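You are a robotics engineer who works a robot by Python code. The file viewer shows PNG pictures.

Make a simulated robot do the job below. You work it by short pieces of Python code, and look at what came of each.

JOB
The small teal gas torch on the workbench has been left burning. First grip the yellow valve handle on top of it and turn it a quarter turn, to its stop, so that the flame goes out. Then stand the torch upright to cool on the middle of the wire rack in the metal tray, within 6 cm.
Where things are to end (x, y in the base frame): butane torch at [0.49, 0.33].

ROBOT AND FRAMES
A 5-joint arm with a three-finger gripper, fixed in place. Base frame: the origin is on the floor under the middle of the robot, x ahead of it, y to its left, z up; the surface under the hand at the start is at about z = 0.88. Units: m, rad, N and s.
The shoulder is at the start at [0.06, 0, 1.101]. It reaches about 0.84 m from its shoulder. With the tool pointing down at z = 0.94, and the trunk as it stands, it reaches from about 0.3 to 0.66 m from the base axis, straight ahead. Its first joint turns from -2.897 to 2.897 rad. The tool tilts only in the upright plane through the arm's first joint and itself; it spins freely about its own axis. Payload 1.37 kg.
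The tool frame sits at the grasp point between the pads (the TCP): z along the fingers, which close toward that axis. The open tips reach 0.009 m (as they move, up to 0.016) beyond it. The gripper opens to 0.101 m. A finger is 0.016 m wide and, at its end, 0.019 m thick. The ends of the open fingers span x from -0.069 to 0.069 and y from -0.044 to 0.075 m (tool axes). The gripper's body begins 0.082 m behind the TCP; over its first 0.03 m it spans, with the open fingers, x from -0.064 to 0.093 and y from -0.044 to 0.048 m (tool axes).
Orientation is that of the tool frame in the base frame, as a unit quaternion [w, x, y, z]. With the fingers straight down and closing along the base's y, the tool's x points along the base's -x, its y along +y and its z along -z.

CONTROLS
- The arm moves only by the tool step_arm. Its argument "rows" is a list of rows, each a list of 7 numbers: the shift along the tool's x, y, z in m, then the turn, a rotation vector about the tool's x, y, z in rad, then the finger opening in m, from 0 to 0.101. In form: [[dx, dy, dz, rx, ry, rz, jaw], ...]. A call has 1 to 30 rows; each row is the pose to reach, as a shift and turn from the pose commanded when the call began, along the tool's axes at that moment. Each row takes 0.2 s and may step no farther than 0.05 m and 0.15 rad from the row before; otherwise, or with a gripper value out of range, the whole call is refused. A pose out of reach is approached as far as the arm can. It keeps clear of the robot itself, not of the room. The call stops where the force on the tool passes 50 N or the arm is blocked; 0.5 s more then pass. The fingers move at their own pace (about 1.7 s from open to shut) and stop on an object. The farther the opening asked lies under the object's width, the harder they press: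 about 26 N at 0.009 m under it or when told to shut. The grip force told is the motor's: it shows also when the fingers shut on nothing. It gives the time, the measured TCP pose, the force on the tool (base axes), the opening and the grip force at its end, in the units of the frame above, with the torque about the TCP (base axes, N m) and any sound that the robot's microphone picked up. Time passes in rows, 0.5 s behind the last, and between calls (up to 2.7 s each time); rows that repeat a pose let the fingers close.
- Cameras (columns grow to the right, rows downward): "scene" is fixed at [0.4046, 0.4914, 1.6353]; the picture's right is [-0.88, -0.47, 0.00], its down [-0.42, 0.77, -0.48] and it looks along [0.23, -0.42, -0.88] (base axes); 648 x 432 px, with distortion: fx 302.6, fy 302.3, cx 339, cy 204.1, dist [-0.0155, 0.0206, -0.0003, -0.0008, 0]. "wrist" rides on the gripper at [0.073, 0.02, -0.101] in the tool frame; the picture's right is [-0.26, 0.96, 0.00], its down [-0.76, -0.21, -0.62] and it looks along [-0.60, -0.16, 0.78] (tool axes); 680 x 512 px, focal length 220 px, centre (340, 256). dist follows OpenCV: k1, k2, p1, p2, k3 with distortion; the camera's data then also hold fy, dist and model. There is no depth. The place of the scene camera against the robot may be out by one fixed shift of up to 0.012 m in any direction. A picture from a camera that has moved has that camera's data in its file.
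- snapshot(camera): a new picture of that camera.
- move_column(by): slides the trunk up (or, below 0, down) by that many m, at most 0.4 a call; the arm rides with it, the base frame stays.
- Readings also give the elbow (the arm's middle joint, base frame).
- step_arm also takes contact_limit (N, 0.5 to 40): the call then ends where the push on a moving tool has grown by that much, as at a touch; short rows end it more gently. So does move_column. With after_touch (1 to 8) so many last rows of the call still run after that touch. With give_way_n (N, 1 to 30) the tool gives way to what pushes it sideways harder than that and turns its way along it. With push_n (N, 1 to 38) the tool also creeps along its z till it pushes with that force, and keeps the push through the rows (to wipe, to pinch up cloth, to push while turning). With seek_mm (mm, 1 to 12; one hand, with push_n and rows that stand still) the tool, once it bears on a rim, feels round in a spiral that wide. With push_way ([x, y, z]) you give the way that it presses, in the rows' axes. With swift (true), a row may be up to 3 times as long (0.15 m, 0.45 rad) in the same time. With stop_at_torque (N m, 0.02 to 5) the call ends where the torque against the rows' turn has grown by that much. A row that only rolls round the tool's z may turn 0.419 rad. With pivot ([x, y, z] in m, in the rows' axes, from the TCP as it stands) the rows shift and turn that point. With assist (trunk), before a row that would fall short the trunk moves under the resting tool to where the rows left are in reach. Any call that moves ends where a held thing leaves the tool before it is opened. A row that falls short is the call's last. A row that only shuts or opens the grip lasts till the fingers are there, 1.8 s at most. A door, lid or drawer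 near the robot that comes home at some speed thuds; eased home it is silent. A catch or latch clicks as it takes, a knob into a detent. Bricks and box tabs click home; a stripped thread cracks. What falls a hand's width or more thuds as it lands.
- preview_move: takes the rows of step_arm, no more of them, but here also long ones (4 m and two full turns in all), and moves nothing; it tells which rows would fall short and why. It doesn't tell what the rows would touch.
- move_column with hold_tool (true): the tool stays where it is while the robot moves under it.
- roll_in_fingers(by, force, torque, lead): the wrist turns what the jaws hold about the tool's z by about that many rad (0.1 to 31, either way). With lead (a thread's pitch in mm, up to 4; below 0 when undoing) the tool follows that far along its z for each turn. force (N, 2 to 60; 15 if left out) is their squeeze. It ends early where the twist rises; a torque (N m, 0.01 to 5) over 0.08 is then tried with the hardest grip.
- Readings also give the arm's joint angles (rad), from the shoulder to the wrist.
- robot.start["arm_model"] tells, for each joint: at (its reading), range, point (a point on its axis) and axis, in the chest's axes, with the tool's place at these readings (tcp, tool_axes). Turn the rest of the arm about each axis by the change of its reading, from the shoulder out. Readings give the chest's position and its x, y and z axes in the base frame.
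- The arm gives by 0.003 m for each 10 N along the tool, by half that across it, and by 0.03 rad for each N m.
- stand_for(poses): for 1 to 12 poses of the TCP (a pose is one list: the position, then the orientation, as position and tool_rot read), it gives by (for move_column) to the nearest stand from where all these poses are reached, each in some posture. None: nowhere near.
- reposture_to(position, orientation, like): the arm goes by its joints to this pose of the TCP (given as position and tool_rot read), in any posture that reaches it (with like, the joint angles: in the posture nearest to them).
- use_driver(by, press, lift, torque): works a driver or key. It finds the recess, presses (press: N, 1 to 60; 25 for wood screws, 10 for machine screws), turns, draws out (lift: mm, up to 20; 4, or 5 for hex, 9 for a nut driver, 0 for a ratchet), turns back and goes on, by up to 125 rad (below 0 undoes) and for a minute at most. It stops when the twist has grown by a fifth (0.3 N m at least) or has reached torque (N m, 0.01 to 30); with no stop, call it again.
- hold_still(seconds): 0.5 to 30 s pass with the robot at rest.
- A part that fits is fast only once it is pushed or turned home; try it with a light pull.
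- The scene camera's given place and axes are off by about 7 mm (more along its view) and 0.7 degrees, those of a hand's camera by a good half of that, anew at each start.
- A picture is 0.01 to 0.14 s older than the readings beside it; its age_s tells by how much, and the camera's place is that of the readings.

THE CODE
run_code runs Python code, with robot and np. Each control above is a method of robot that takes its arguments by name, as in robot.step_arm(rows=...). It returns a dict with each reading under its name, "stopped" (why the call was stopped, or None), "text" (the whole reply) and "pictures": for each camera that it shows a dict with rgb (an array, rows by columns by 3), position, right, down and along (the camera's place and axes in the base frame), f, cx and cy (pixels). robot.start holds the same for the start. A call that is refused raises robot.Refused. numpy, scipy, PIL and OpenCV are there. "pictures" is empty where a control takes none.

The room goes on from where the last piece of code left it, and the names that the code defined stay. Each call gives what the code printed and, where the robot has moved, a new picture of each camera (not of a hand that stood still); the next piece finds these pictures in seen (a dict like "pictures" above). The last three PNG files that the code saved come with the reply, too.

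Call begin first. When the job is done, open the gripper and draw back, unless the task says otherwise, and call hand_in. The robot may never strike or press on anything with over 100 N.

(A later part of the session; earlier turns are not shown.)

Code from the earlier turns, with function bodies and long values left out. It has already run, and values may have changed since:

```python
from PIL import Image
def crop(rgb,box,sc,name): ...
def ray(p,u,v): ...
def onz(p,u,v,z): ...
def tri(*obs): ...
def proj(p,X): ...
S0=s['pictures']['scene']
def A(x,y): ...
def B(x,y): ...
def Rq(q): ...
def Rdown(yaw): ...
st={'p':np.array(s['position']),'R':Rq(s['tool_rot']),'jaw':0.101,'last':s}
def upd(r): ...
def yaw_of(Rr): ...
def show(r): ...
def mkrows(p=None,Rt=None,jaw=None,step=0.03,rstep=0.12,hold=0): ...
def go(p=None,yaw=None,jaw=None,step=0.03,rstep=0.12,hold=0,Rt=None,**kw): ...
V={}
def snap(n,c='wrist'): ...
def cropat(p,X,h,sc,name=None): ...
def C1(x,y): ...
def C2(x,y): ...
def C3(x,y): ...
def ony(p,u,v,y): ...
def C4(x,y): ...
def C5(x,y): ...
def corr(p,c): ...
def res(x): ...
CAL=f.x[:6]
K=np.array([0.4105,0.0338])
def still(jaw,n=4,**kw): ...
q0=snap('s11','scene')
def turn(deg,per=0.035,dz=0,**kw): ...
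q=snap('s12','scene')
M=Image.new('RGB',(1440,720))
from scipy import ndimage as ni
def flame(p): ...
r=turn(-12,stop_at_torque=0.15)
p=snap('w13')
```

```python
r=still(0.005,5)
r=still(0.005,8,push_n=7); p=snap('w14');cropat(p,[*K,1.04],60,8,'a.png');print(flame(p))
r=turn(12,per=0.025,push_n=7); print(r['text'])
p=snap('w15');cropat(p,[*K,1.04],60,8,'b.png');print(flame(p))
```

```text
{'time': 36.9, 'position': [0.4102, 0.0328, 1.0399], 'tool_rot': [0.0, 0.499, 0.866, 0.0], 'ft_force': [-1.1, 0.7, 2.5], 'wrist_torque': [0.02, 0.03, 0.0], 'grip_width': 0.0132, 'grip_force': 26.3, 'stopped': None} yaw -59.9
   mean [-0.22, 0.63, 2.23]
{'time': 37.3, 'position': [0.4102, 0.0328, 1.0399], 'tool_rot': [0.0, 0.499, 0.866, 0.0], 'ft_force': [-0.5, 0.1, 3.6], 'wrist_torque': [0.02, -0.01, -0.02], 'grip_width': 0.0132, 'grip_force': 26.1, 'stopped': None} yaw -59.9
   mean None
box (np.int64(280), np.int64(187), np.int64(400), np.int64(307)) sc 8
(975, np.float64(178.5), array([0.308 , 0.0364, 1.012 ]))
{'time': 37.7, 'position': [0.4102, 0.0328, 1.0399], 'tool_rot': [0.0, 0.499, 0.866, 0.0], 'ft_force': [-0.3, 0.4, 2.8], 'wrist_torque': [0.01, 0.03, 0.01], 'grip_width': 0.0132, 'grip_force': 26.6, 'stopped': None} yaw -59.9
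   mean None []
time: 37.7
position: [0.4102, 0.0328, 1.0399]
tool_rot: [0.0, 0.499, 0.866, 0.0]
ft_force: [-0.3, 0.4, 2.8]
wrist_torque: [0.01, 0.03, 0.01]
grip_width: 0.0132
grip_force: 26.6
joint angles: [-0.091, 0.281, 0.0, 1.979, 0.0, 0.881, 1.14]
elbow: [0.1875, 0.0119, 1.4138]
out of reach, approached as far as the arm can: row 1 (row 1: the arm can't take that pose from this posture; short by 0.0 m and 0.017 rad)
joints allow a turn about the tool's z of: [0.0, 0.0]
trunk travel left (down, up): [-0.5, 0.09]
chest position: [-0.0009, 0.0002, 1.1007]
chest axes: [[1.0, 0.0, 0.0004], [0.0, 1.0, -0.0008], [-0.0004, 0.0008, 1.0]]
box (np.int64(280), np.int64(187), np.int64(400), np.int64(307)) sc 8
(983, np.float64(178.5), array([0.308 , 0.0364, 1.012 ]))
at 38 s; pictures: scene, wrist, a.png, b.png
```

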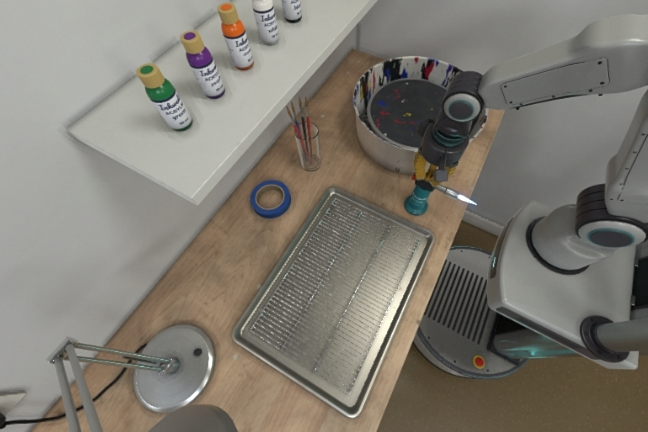

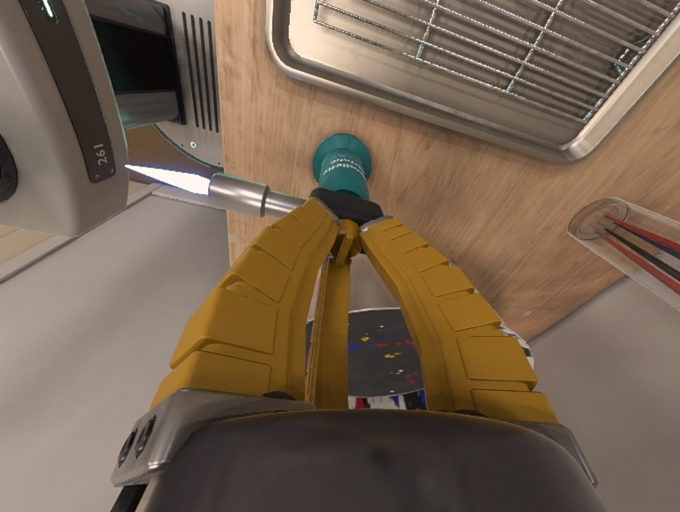

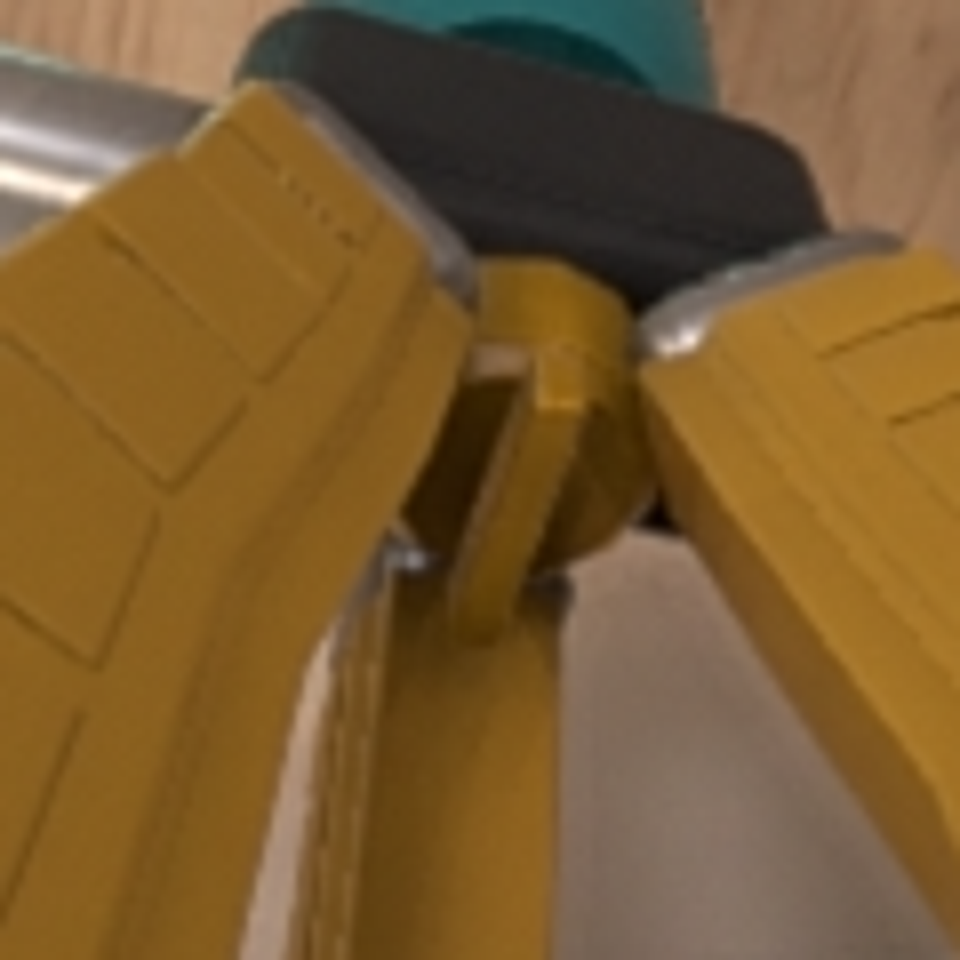

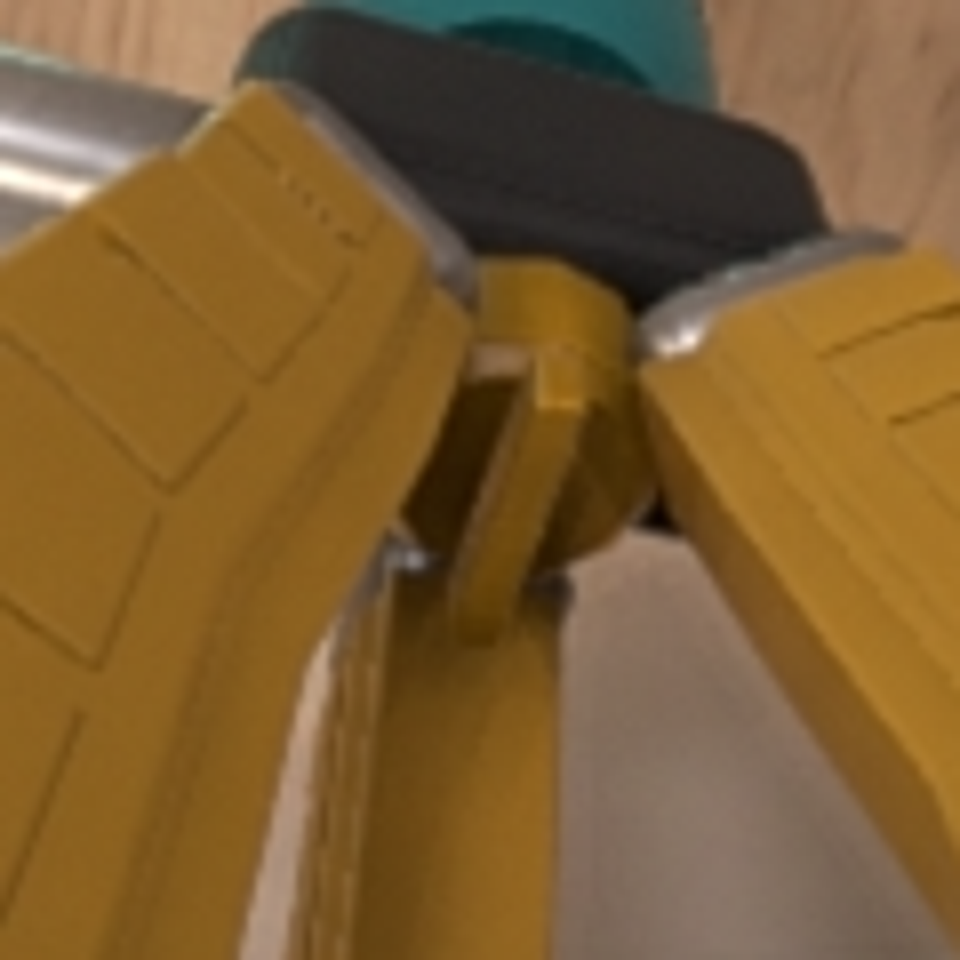

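```python
rad=np.array([0.4102-0.06,0.0328,0]);rad/=np.linalg.norm(rad)
for a in (-0.02,-0.01,0,0.01,0.02):
    rv=st['R'].inv().apply(rad*a)
    r=robot.preview_move(rows=[[0,0,0,*map(float,rv),0.005]]); print(a,r['text'])
```

```text
-0.02 every row is in reach
-0.01 every row is in reach
0 every row is in reach
0.01 every row is in reach
0.02 every row is in reach
at 38 s; pictures: scene, wrist
```

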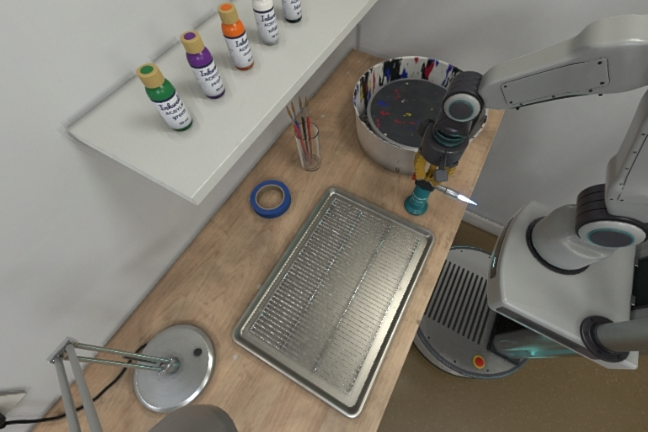

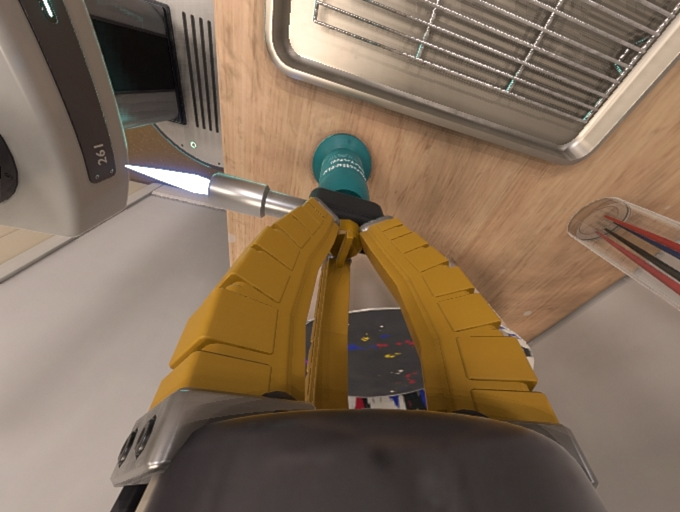

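```python
for a in (-0.14,-0.1,-0.07,-0.05,-0.04,-0.03,0.03,0.04,0.05,0.07,0.1,0.14):
    rv=st['R'].inv().apply(rad*a)
    r=robot.preview_move(rows=[[0,0,0,*map(float,rv),0.005]]); print(a,r['text'][:200])
```

```text
-0.14 would fall short: row 1 (row 1: the arm can't take that pose from this posture; short by 0.0 m and 0.122 rad; no clear posture reaches the last pose from here; with assist the robot looks for a place 
-0.1 would fall short: row 1 (row 1: the arm can't take that pose from this posture; short by 0.0 m and 0.087 rad; no clear posture reaches the last pose from here; it does with the tool turned by [0.07, 0
-0.07 would fall short: row 1 (row 1: the arm can't take that pose from this posture; short by 0.0 m and 0.052 rad; no clear posture reaches the last pose from here; with assist the robot looks for a place 
-0.05 every row is in reach
-0.04 every row is in reach
-0.03 every row is in reach
0.03 every row is in reach
0.04 would fall short: row 1 (row 1: the arm can't take that pose from this posture; short by 0.0 m and 0.052 rad; no clear posture reaches the last pose from here; with assist the robot looks for a place 
0.05 would fall short: row 1 (row 1: the arm can't take that pose from this posture; short by 0.0 m and 0.07 rad; no clear posture reaches the last pose from here; with assist the robot looks for a place f
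0.07 would fall short: row 1 (row 1: the arm can't take that pose from this posture; short by 0.0 m and 0.087 rad; no clear posture reaches the last pose from here; it does with the tool turned by [-0.07, 
0.1 would fall short: row 1 (row 1: the arm can't take that pose from this posture; short by 0.0 m and 0.105 rad; no clear posture reaches the last pose from here; it does with the tool turned by [-0.14, 
0.14 would fall short: row 1 (row 1: the arm can't take that pose from this posture; short by 0.0 m and 0.157 rad; no clear posture reaches the last pose from here; with assist the robot looks for a place
at 38 s; pictures: scene, wrist
```

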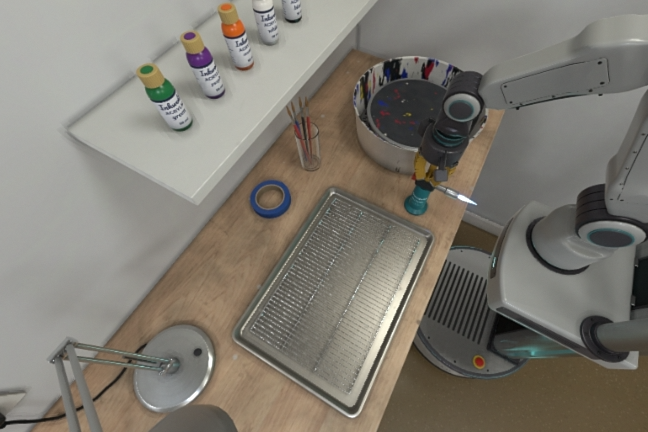

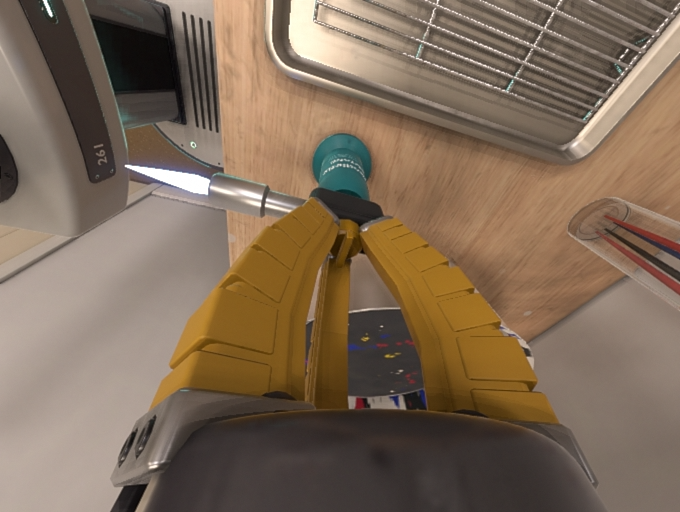

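```python
rv=st['R'].inv().apply(rad*-0.014)
r=robot.step_arm(rows=[[0,0,0,*map(float,rv),0.005]]*3);upd(r);print(r['text'])
r=still(0.005,8,push_n=7); print(r['text']);p=snap('w14');cropat(p,[*K,1.04],60,8,'a.png');print(flame(p))
r=turn(12,per=0.025,push_n=7); print(r['text'])
p=snap('w15');cropat(p,[*K,1.04],60,8,'b.png');print(flame(p))
```

```text
time: 38.4
position: [0.4102, 0.0328, 1.0399]
tool_rot: [0.0, 0.499, 0.866, 0.0]
ft_force: [-0.6, 0.1, 2.7]
mean force: [-0.29, 0.37, 2.85]
wrist_torque: [0.01, -0.02, -0.03]
grip_width: 0.0132
grip_force: 26.8
joint angles: [-0.091, 0.281, 0.0, 1.979, 0.0, 0.881, 1.14]
elbow: [0.1875, 0.0119, 1.4138]
joints allow a turn about the tool's z of: [1.745, -4.014]
trunk travel left (down, up): [-0.5, 0.09]
chest position: [-0.0009, 0.0002, 1.1007]
chest axes: [[1.0, 0.0, 0.0004], [0.0, 1.0, -0.0008], [-0.0004, 0.0008, 1.0]]
{'time': 40.2, 'position': [0.4102, 0.0327, 1.0396], 'tool_rot': [0.002, 0.499, 0.866, 0.0], 'ft_force': [-0.9, 0.1, 7.2], 'wrist_torque': [0.0, 0.03, -0.01], 'grip_width': 0.0139, 'grip_force': 28.1, 'stopped': None} yaw -59.9
   mean [-0.78, 0.18, 6.28]
time: 40.2
position: [0.4102, 0.0327, 1.0396]
tool_rot: [0.002, 0.499, 0.866, 0.0]
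ft_force: [-0.9, 0.1, 7.2]
mean force: [-0.78, 0.18, 6.28]
wrist_torque: [0.0, 0.03, -0.01]
grip_width: 0.0139
grip_force: 28.1
joint angles: [-0.091, 0.281, 0.0, 1.979, 0.0, 0.88, 1.14]
elbow: [0.1875, 0.0119, 1.4138]
joints allow a turn about the tool's z of: [1.745, -4.014]
trunk travel left (down, up): [-0.5, 0.09]
chest position: [-0.0011, 0.0002, 1.1007]
chest axes: [[1.0, 0.0, 0.0007], [0.0, 1.0, -0.0008], [-0.0007, 0.0008, 1.0]]
box (np.int64(280), np.int64(188), np.int64(400), np.int64(308)) sc 8
None
{'time': 42.8, 'position': [0.4103, 0.0327, 1.0396], 'tool_rot': [0.001, 0.587, 0.809, 0.0], 'ft_force': [-1.4, 0.2, 6.6], 'wrist_torque': [0.04, 0.03, 0.01], 'grip_width': 0.0139, 'grip_force': 27.5, 'stopped': None} yaw -71.9
   mean [-0.7, 0.26, 6.47] []
time: 42.8
position: [0.4103, 0.0327, 1.0396]
tool_rot: [0.001, 0.587, 0.809, 0.0]
ft_force: [-1.4, 0.2, 6.6]
mean force: [-0.7, 0.26, 6.47]
wrist_torque: [0.04, 0.03, 0.01]
grip_width: 0.0139
grip_force: 27.5
joint angles: [-0.091, 0.281, 0.0, 1.981, 0.0, 0.88, 1.347]
elbow: [0.1875, 0.0119, 1.4138]
joints allow a turn about the tool's z of: [1.571, -4.363]
trunk travel left (down, up): [-0.5, 0.09]
chest position: [-0.0011, 0.0002, 1.1007]
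chest axes: [[1.0, 0.0, 0.0007], [0.0, 1.0, -0.0008], [-0.0007, 0.0008, 1.0]]
box (np.int64(279), np.int64(191), np.int64(399), np.int64(311)) sc 8
(716, np.float64(177.3), array([0.3091, 0.0386, 1.012 ]))
at 43 s; pictures: scene, wrist, a.png, b.png
```

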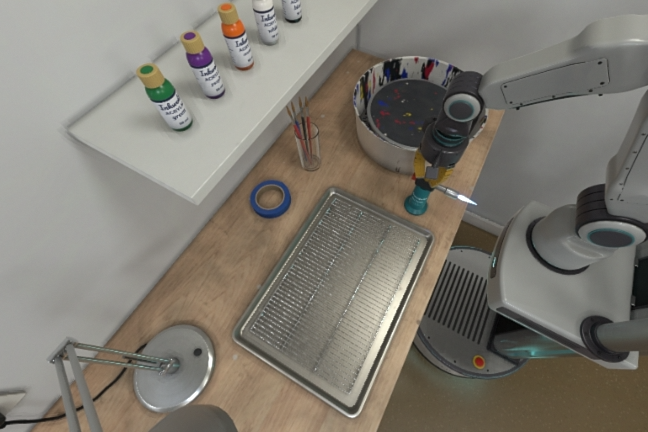

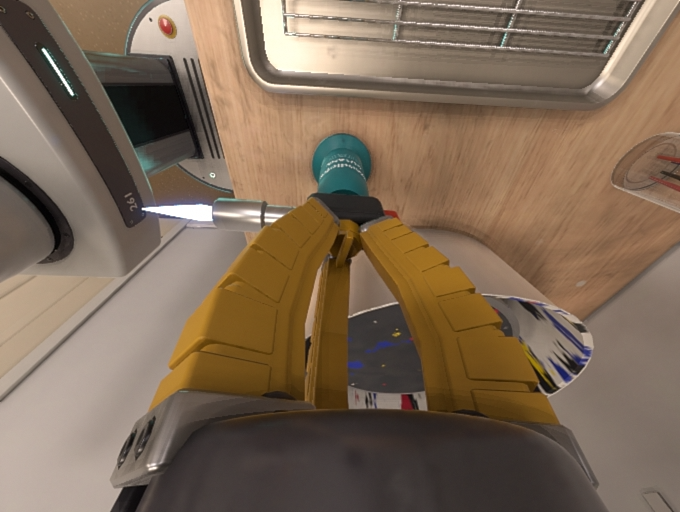

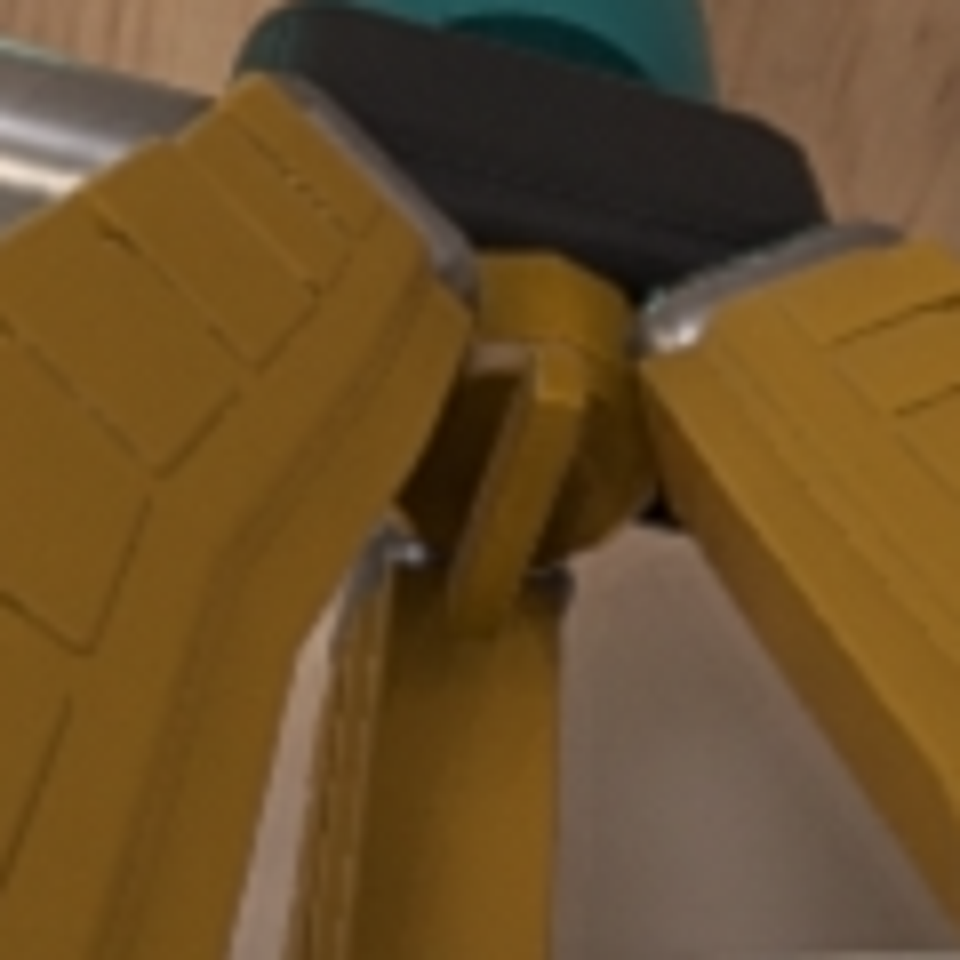

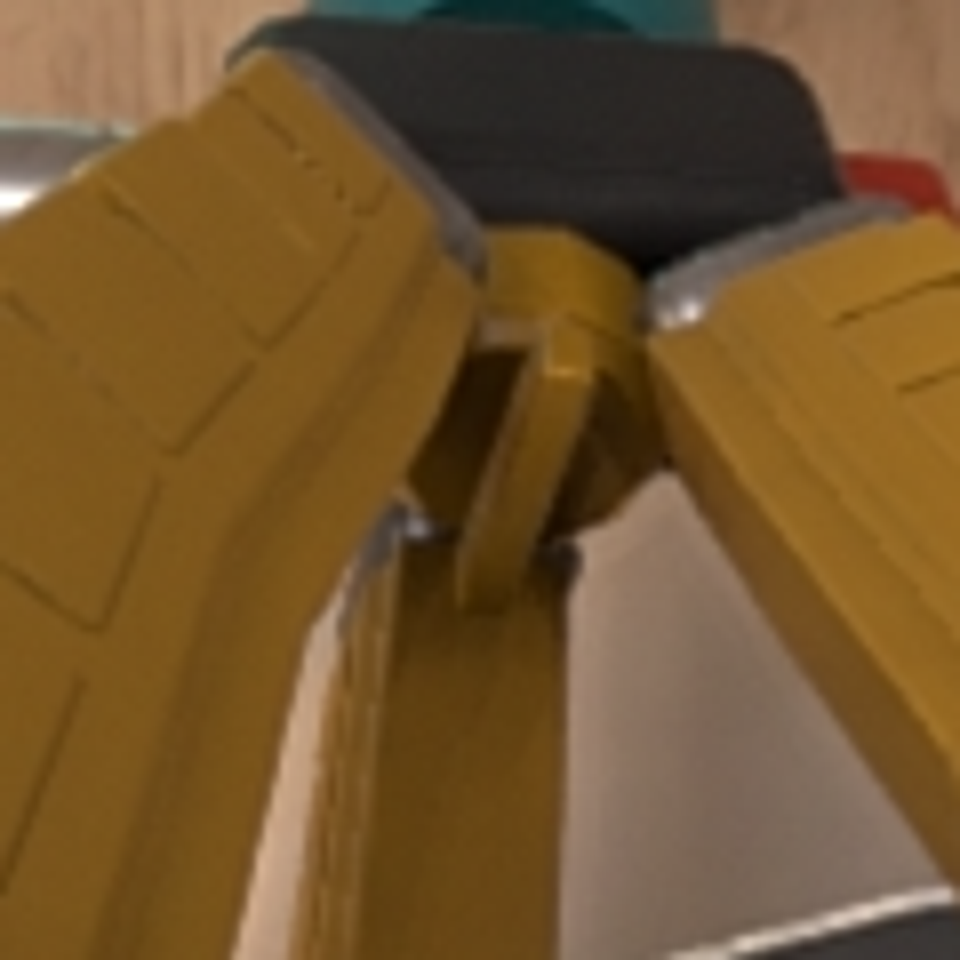

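```python
r=turn(30,per=0.03,push_n=8); p=snap('w16');cropat(p,[*K,1.04],110,4,'a.png');print(flame(p))
r=turn(30,per=0.03,push_n=8); print(r['text'])
p=snap('w17');cropat(p,[*K,1.04],60,8,'b.png');print(flame(p))
cropat(snap('s17','scene'),[*K,1.02],60,6,'c.png')
```

```text
{'time': 47.2, 'position': [0.4103, 0.0326, 1.0394], 'tool_rot': [0.001, 0.775, 0.632, 0.001], 'ft_force': [-1.0, -0.2, 9.9], 'wrist_torque': [0.06, 0.0, 0.0], 'grip_width': 0.0145, 'grip_force': 27.9, 'stopped': None} yaw -101.6
   mean [-0.93, 0.21, 7.57] []
box (np.int64(230), np.int64(139), np.int64(450), np.int64(359)) sc 4
None
{'time': 51.6, 'position': [0.4103, 0.0325, 1.0394], 'tool_rot': [0.001, 0.912, 0.41, 0.002], 'ft_force': [-1.1, 0.3, 7.4], 'wrist_torque': [0.0, 0.01, 0.0], 'grip_width': 0.0145, 'grip_force': 28.0, 'stopped': None} yaw -131.6
   mean [-0.93, 0.27, 7.54] []
time: 51.6
position: [0.4103, 0.0325, 1.0394]
tool_rot: [0.001, 0.912, 0.41, 0.002]
ft_force: [-1.1, 0.3, 7.4]
mean force: [-0.93, 0.27, 7.54]
wrist_torque: [0.0, 0.01, 0.0]
grip_width: 0.0145
grip_force: 28.0
joint angles: [-0.091, 0.281, 0.0, 1.981, 0.0, 0.876, 2.388]
elbow: [0.1875, 0.0119, 1.4138]
joints allow a turn about the tool's z of: [0.524, -5.411]
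trunk travel left (down, up): [-0.5, 0.09]
chest position: [-0.001, 0.001, 1.1003]
chest axes: [[1.0, 0.0, 0.0008], [0.0, 1.0, -0.0008], [-0.0008, 0.0008, 1.0]]
box (np.int64(281), np.int64(188), np.int64(401), np.int64(308)) sc 8
None
box (np.int64(366), np.int64(119), np.int64(486), np.int64(239)) sc 6
at 52 s; pictures: scene, wrist, a.png, b.png, c.png
```

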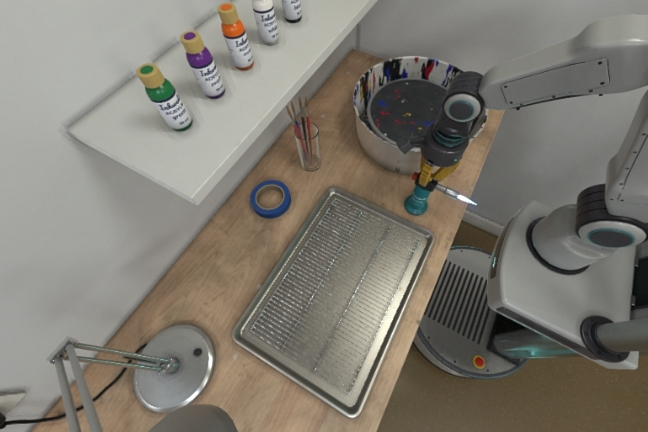

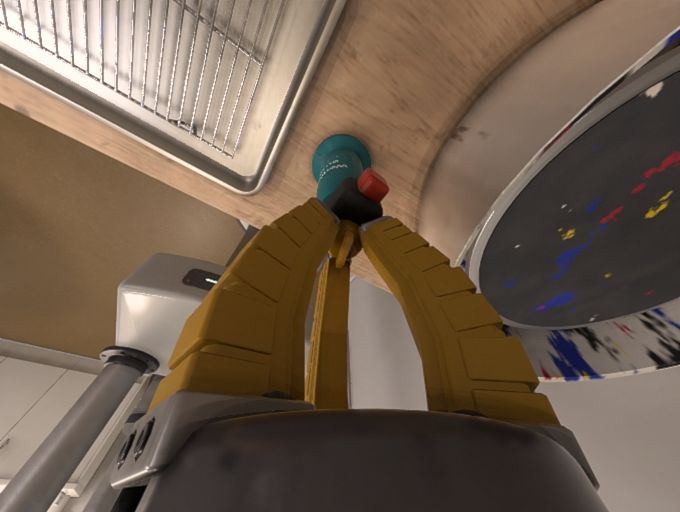

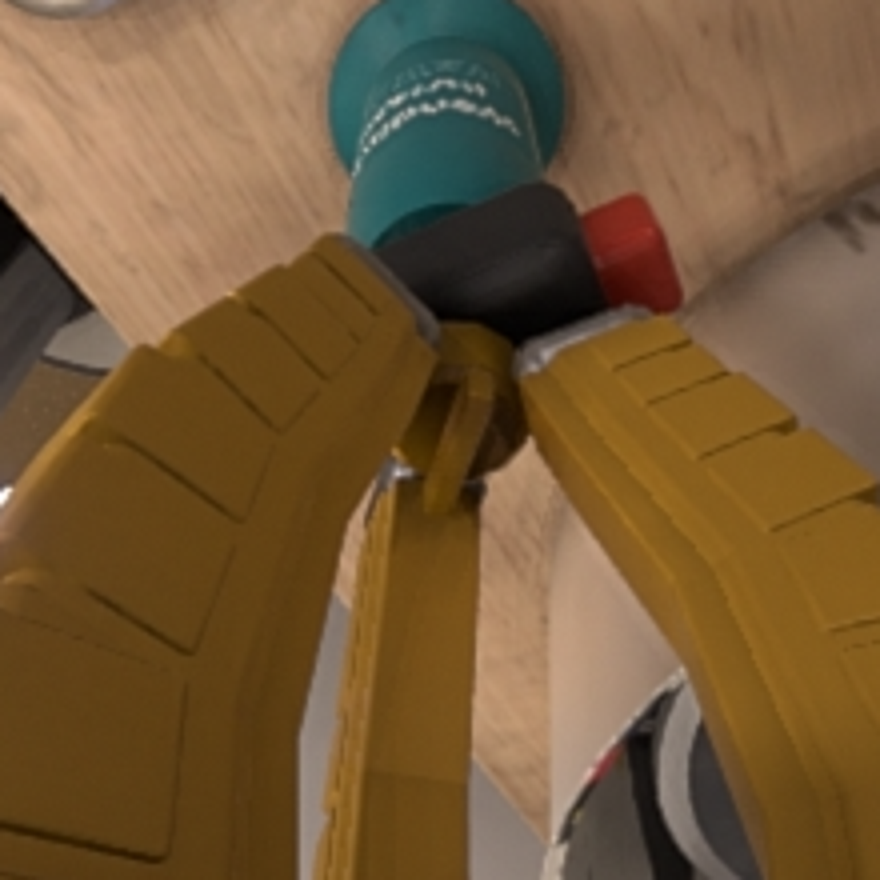

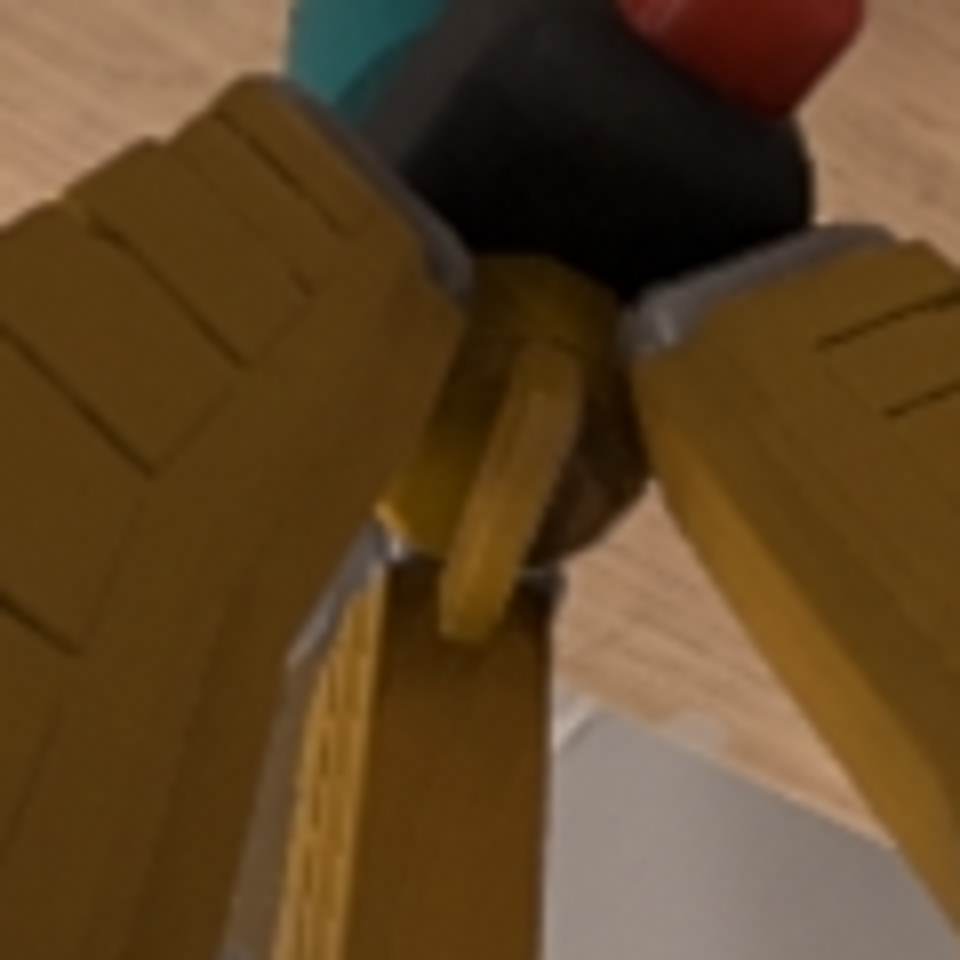

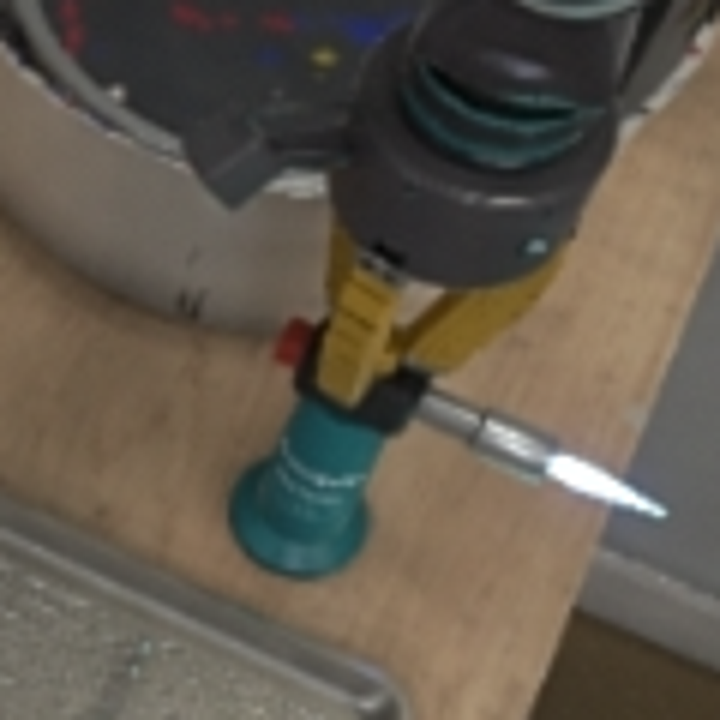

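```python
ims=[]
for d in (14,5,5):
    r=turn(d,per=0.02,push_n=8)
    tz=[robot.hold_still(seconds=0.5)['wrist_torque'][2] for _ in range(3)]; print('tz',tz)
    p=snap('wt');q=snap('st','scene')
    ims.append((cropat(p,[*K,1.02],65,4),cropat(q,[*K,1.02],65,4)))
    if np.mean(tz)>0.08: break
M=Image.new('RGB',(1560,1040))
for i,(a,b) in enumerate(ims): M.paste(a,(520*i,0));M.paste(b,(520*i,520))
M.save('a.png')
```

```text
{'time': 55.0, 'position': [0.4103, 0.0325, 1.0394], 'tool_rot': [0.002, 0.956, 0.294, 0.0], 'ft_force': [-0.7, 0.2, 7.5], 'wrist_torque': [0.03, 0.02, -0.03], 'grip_width': 0.0145, 'grip_force': 27.7, 'stopped': None} yaw -145.8
   mean [-0.68, 0.08, 8.09] []
tz [-0.05, 0.01, 0.0]
box (np.int64(274), np.int64(166), np.int64(404), np.int64(296)) sc 4
box (np.int64(361), np.int64(114), np.int64(491), np.int64(244)) sc 4
{'time': 58.3, 'position': [0.4104, 0.0325, 1.0393], 'tool_rot': [0.0, 0.967, 0.253, 0.001], 'ft_force': [-1.4, 0.2, 8.9], 'wrist_torque': [0.0, 0.01, 0.01], 'grip_width': 0.0144, 'grip_force': 28.0, 'stopped': None} yaw -150.7
   mean [-1.48, 0.37, 7.83] []
tz [0.04, 0.02, -0.01]
box (np.int64(274), np.int64(167), np.int64(404), np.int64(297)) sc 4
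box (np.int64(361), np.int64(114), np.int64(491), np.int64(244)) sc 4
{'time': 61.6, 'position': [0.4118, 0.0326, 1.0394], 'tool_rot': [0.0, 0.978, 0.211, -0.002], 'ft_force': [-0.3, 0.0, 8.4], 'wrist_torque': [0.02, -0.05, 0.07], 'grip_width': 0.0141, 'grip_force': 28.1, 'stopped': None} yaw -155.7
   mean [-0.87, 0.55, 7.86] []
tz [0.02, 0.03, 0.01]
box (np.int64(274), np.int64(166), np.int64(404), np.int64(296)) sc 4
box (np.int64(361), np.int64(114), np.int64(491), np.int64(244)) sc 4
at 63 s; pictures: scene, wrist, a.png
```

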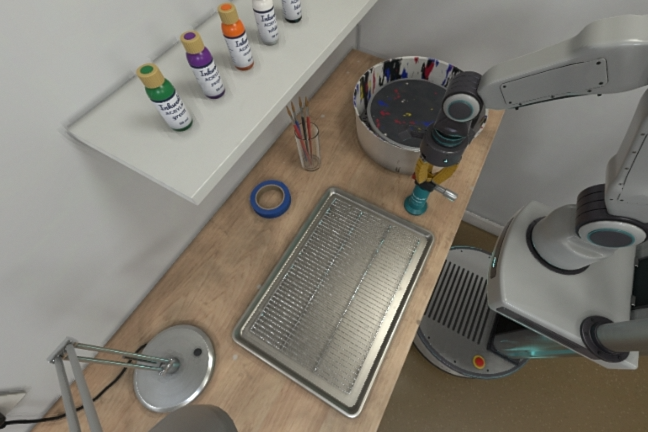

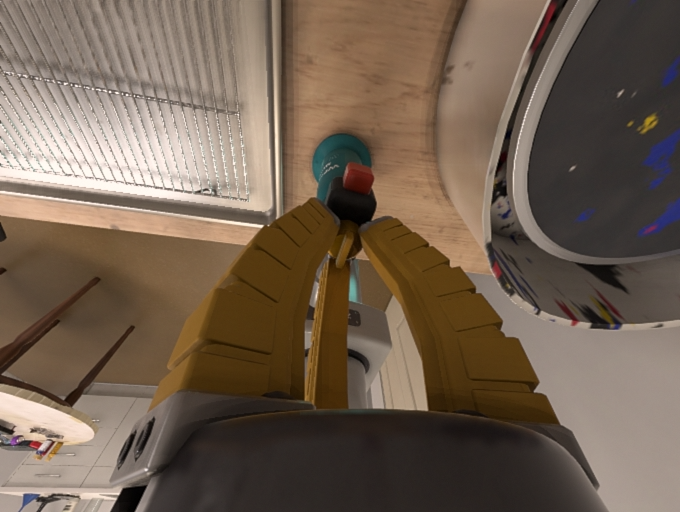

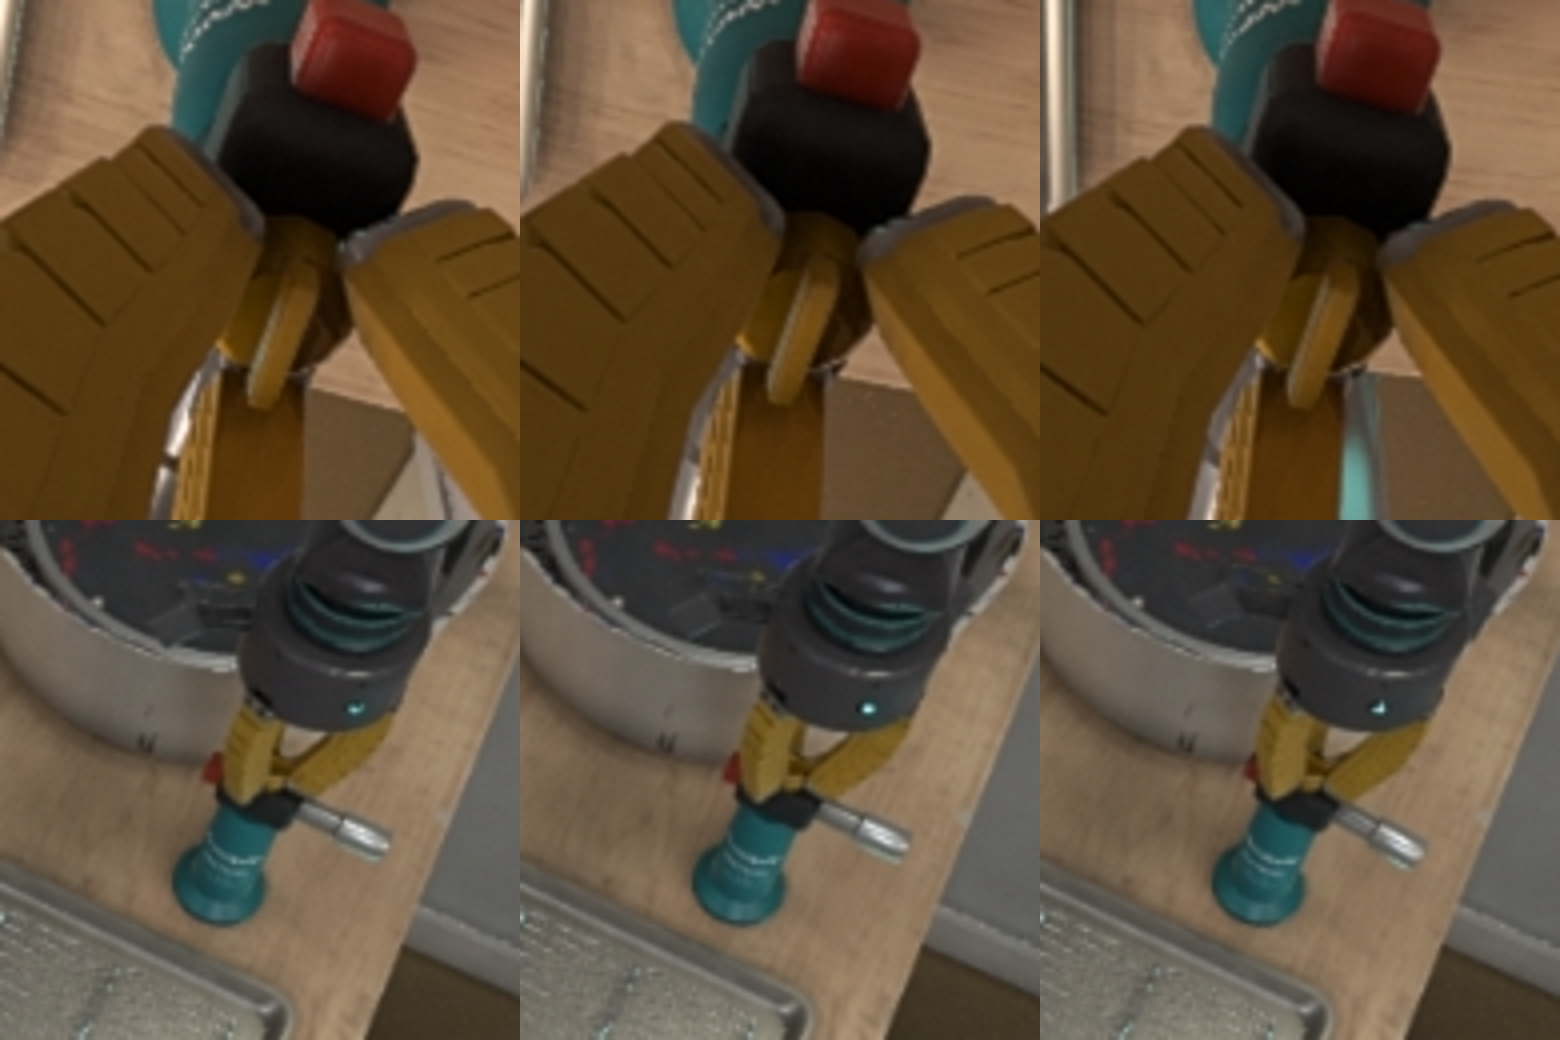

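```python
print('bench back',onz(S0,355,50,0.883),onz(S0,100,345,0.883),onz(S0,225,205,0.883))
def onx(p,u,v,x):
    o,d=ray(p,u,v); return (o+d*(x-o[0])/d[0]).round(3)
xw=onz(S0,355,50,0.883)[0]
for xx in (xw,xw+0.03):
    c=onx(S0,65,128,xx); print('shelf back',c,'front',onz(S0,194,197,c[2]).round(3),onz(S0,372,0,c[2]).round(3))
for k in ('w1','w3','w5'): Image.fromarray(V[k]['rgb']).resize((1360,1024),Image.BICUBIC).save(k+'.png')
```

```text
bench back [ 0.87422062 -0.51426548  0.883     ] [0.90220817 0.70253293 0.883     ] [0.88346659 0.28369679 0.883     ]
shelf back [0.874 0.412 1.32 ] front [0.645 0.413 1.32 ] [ 0.641 -0.08   1.32 ]
shelf back [0.904 0.407 1.3  ] front [0.66  0.408 1.3  ] [ 0.656 -0.116  1.3  ]
at 63 s; pictures: w1.png, w3.png, w5.png
```

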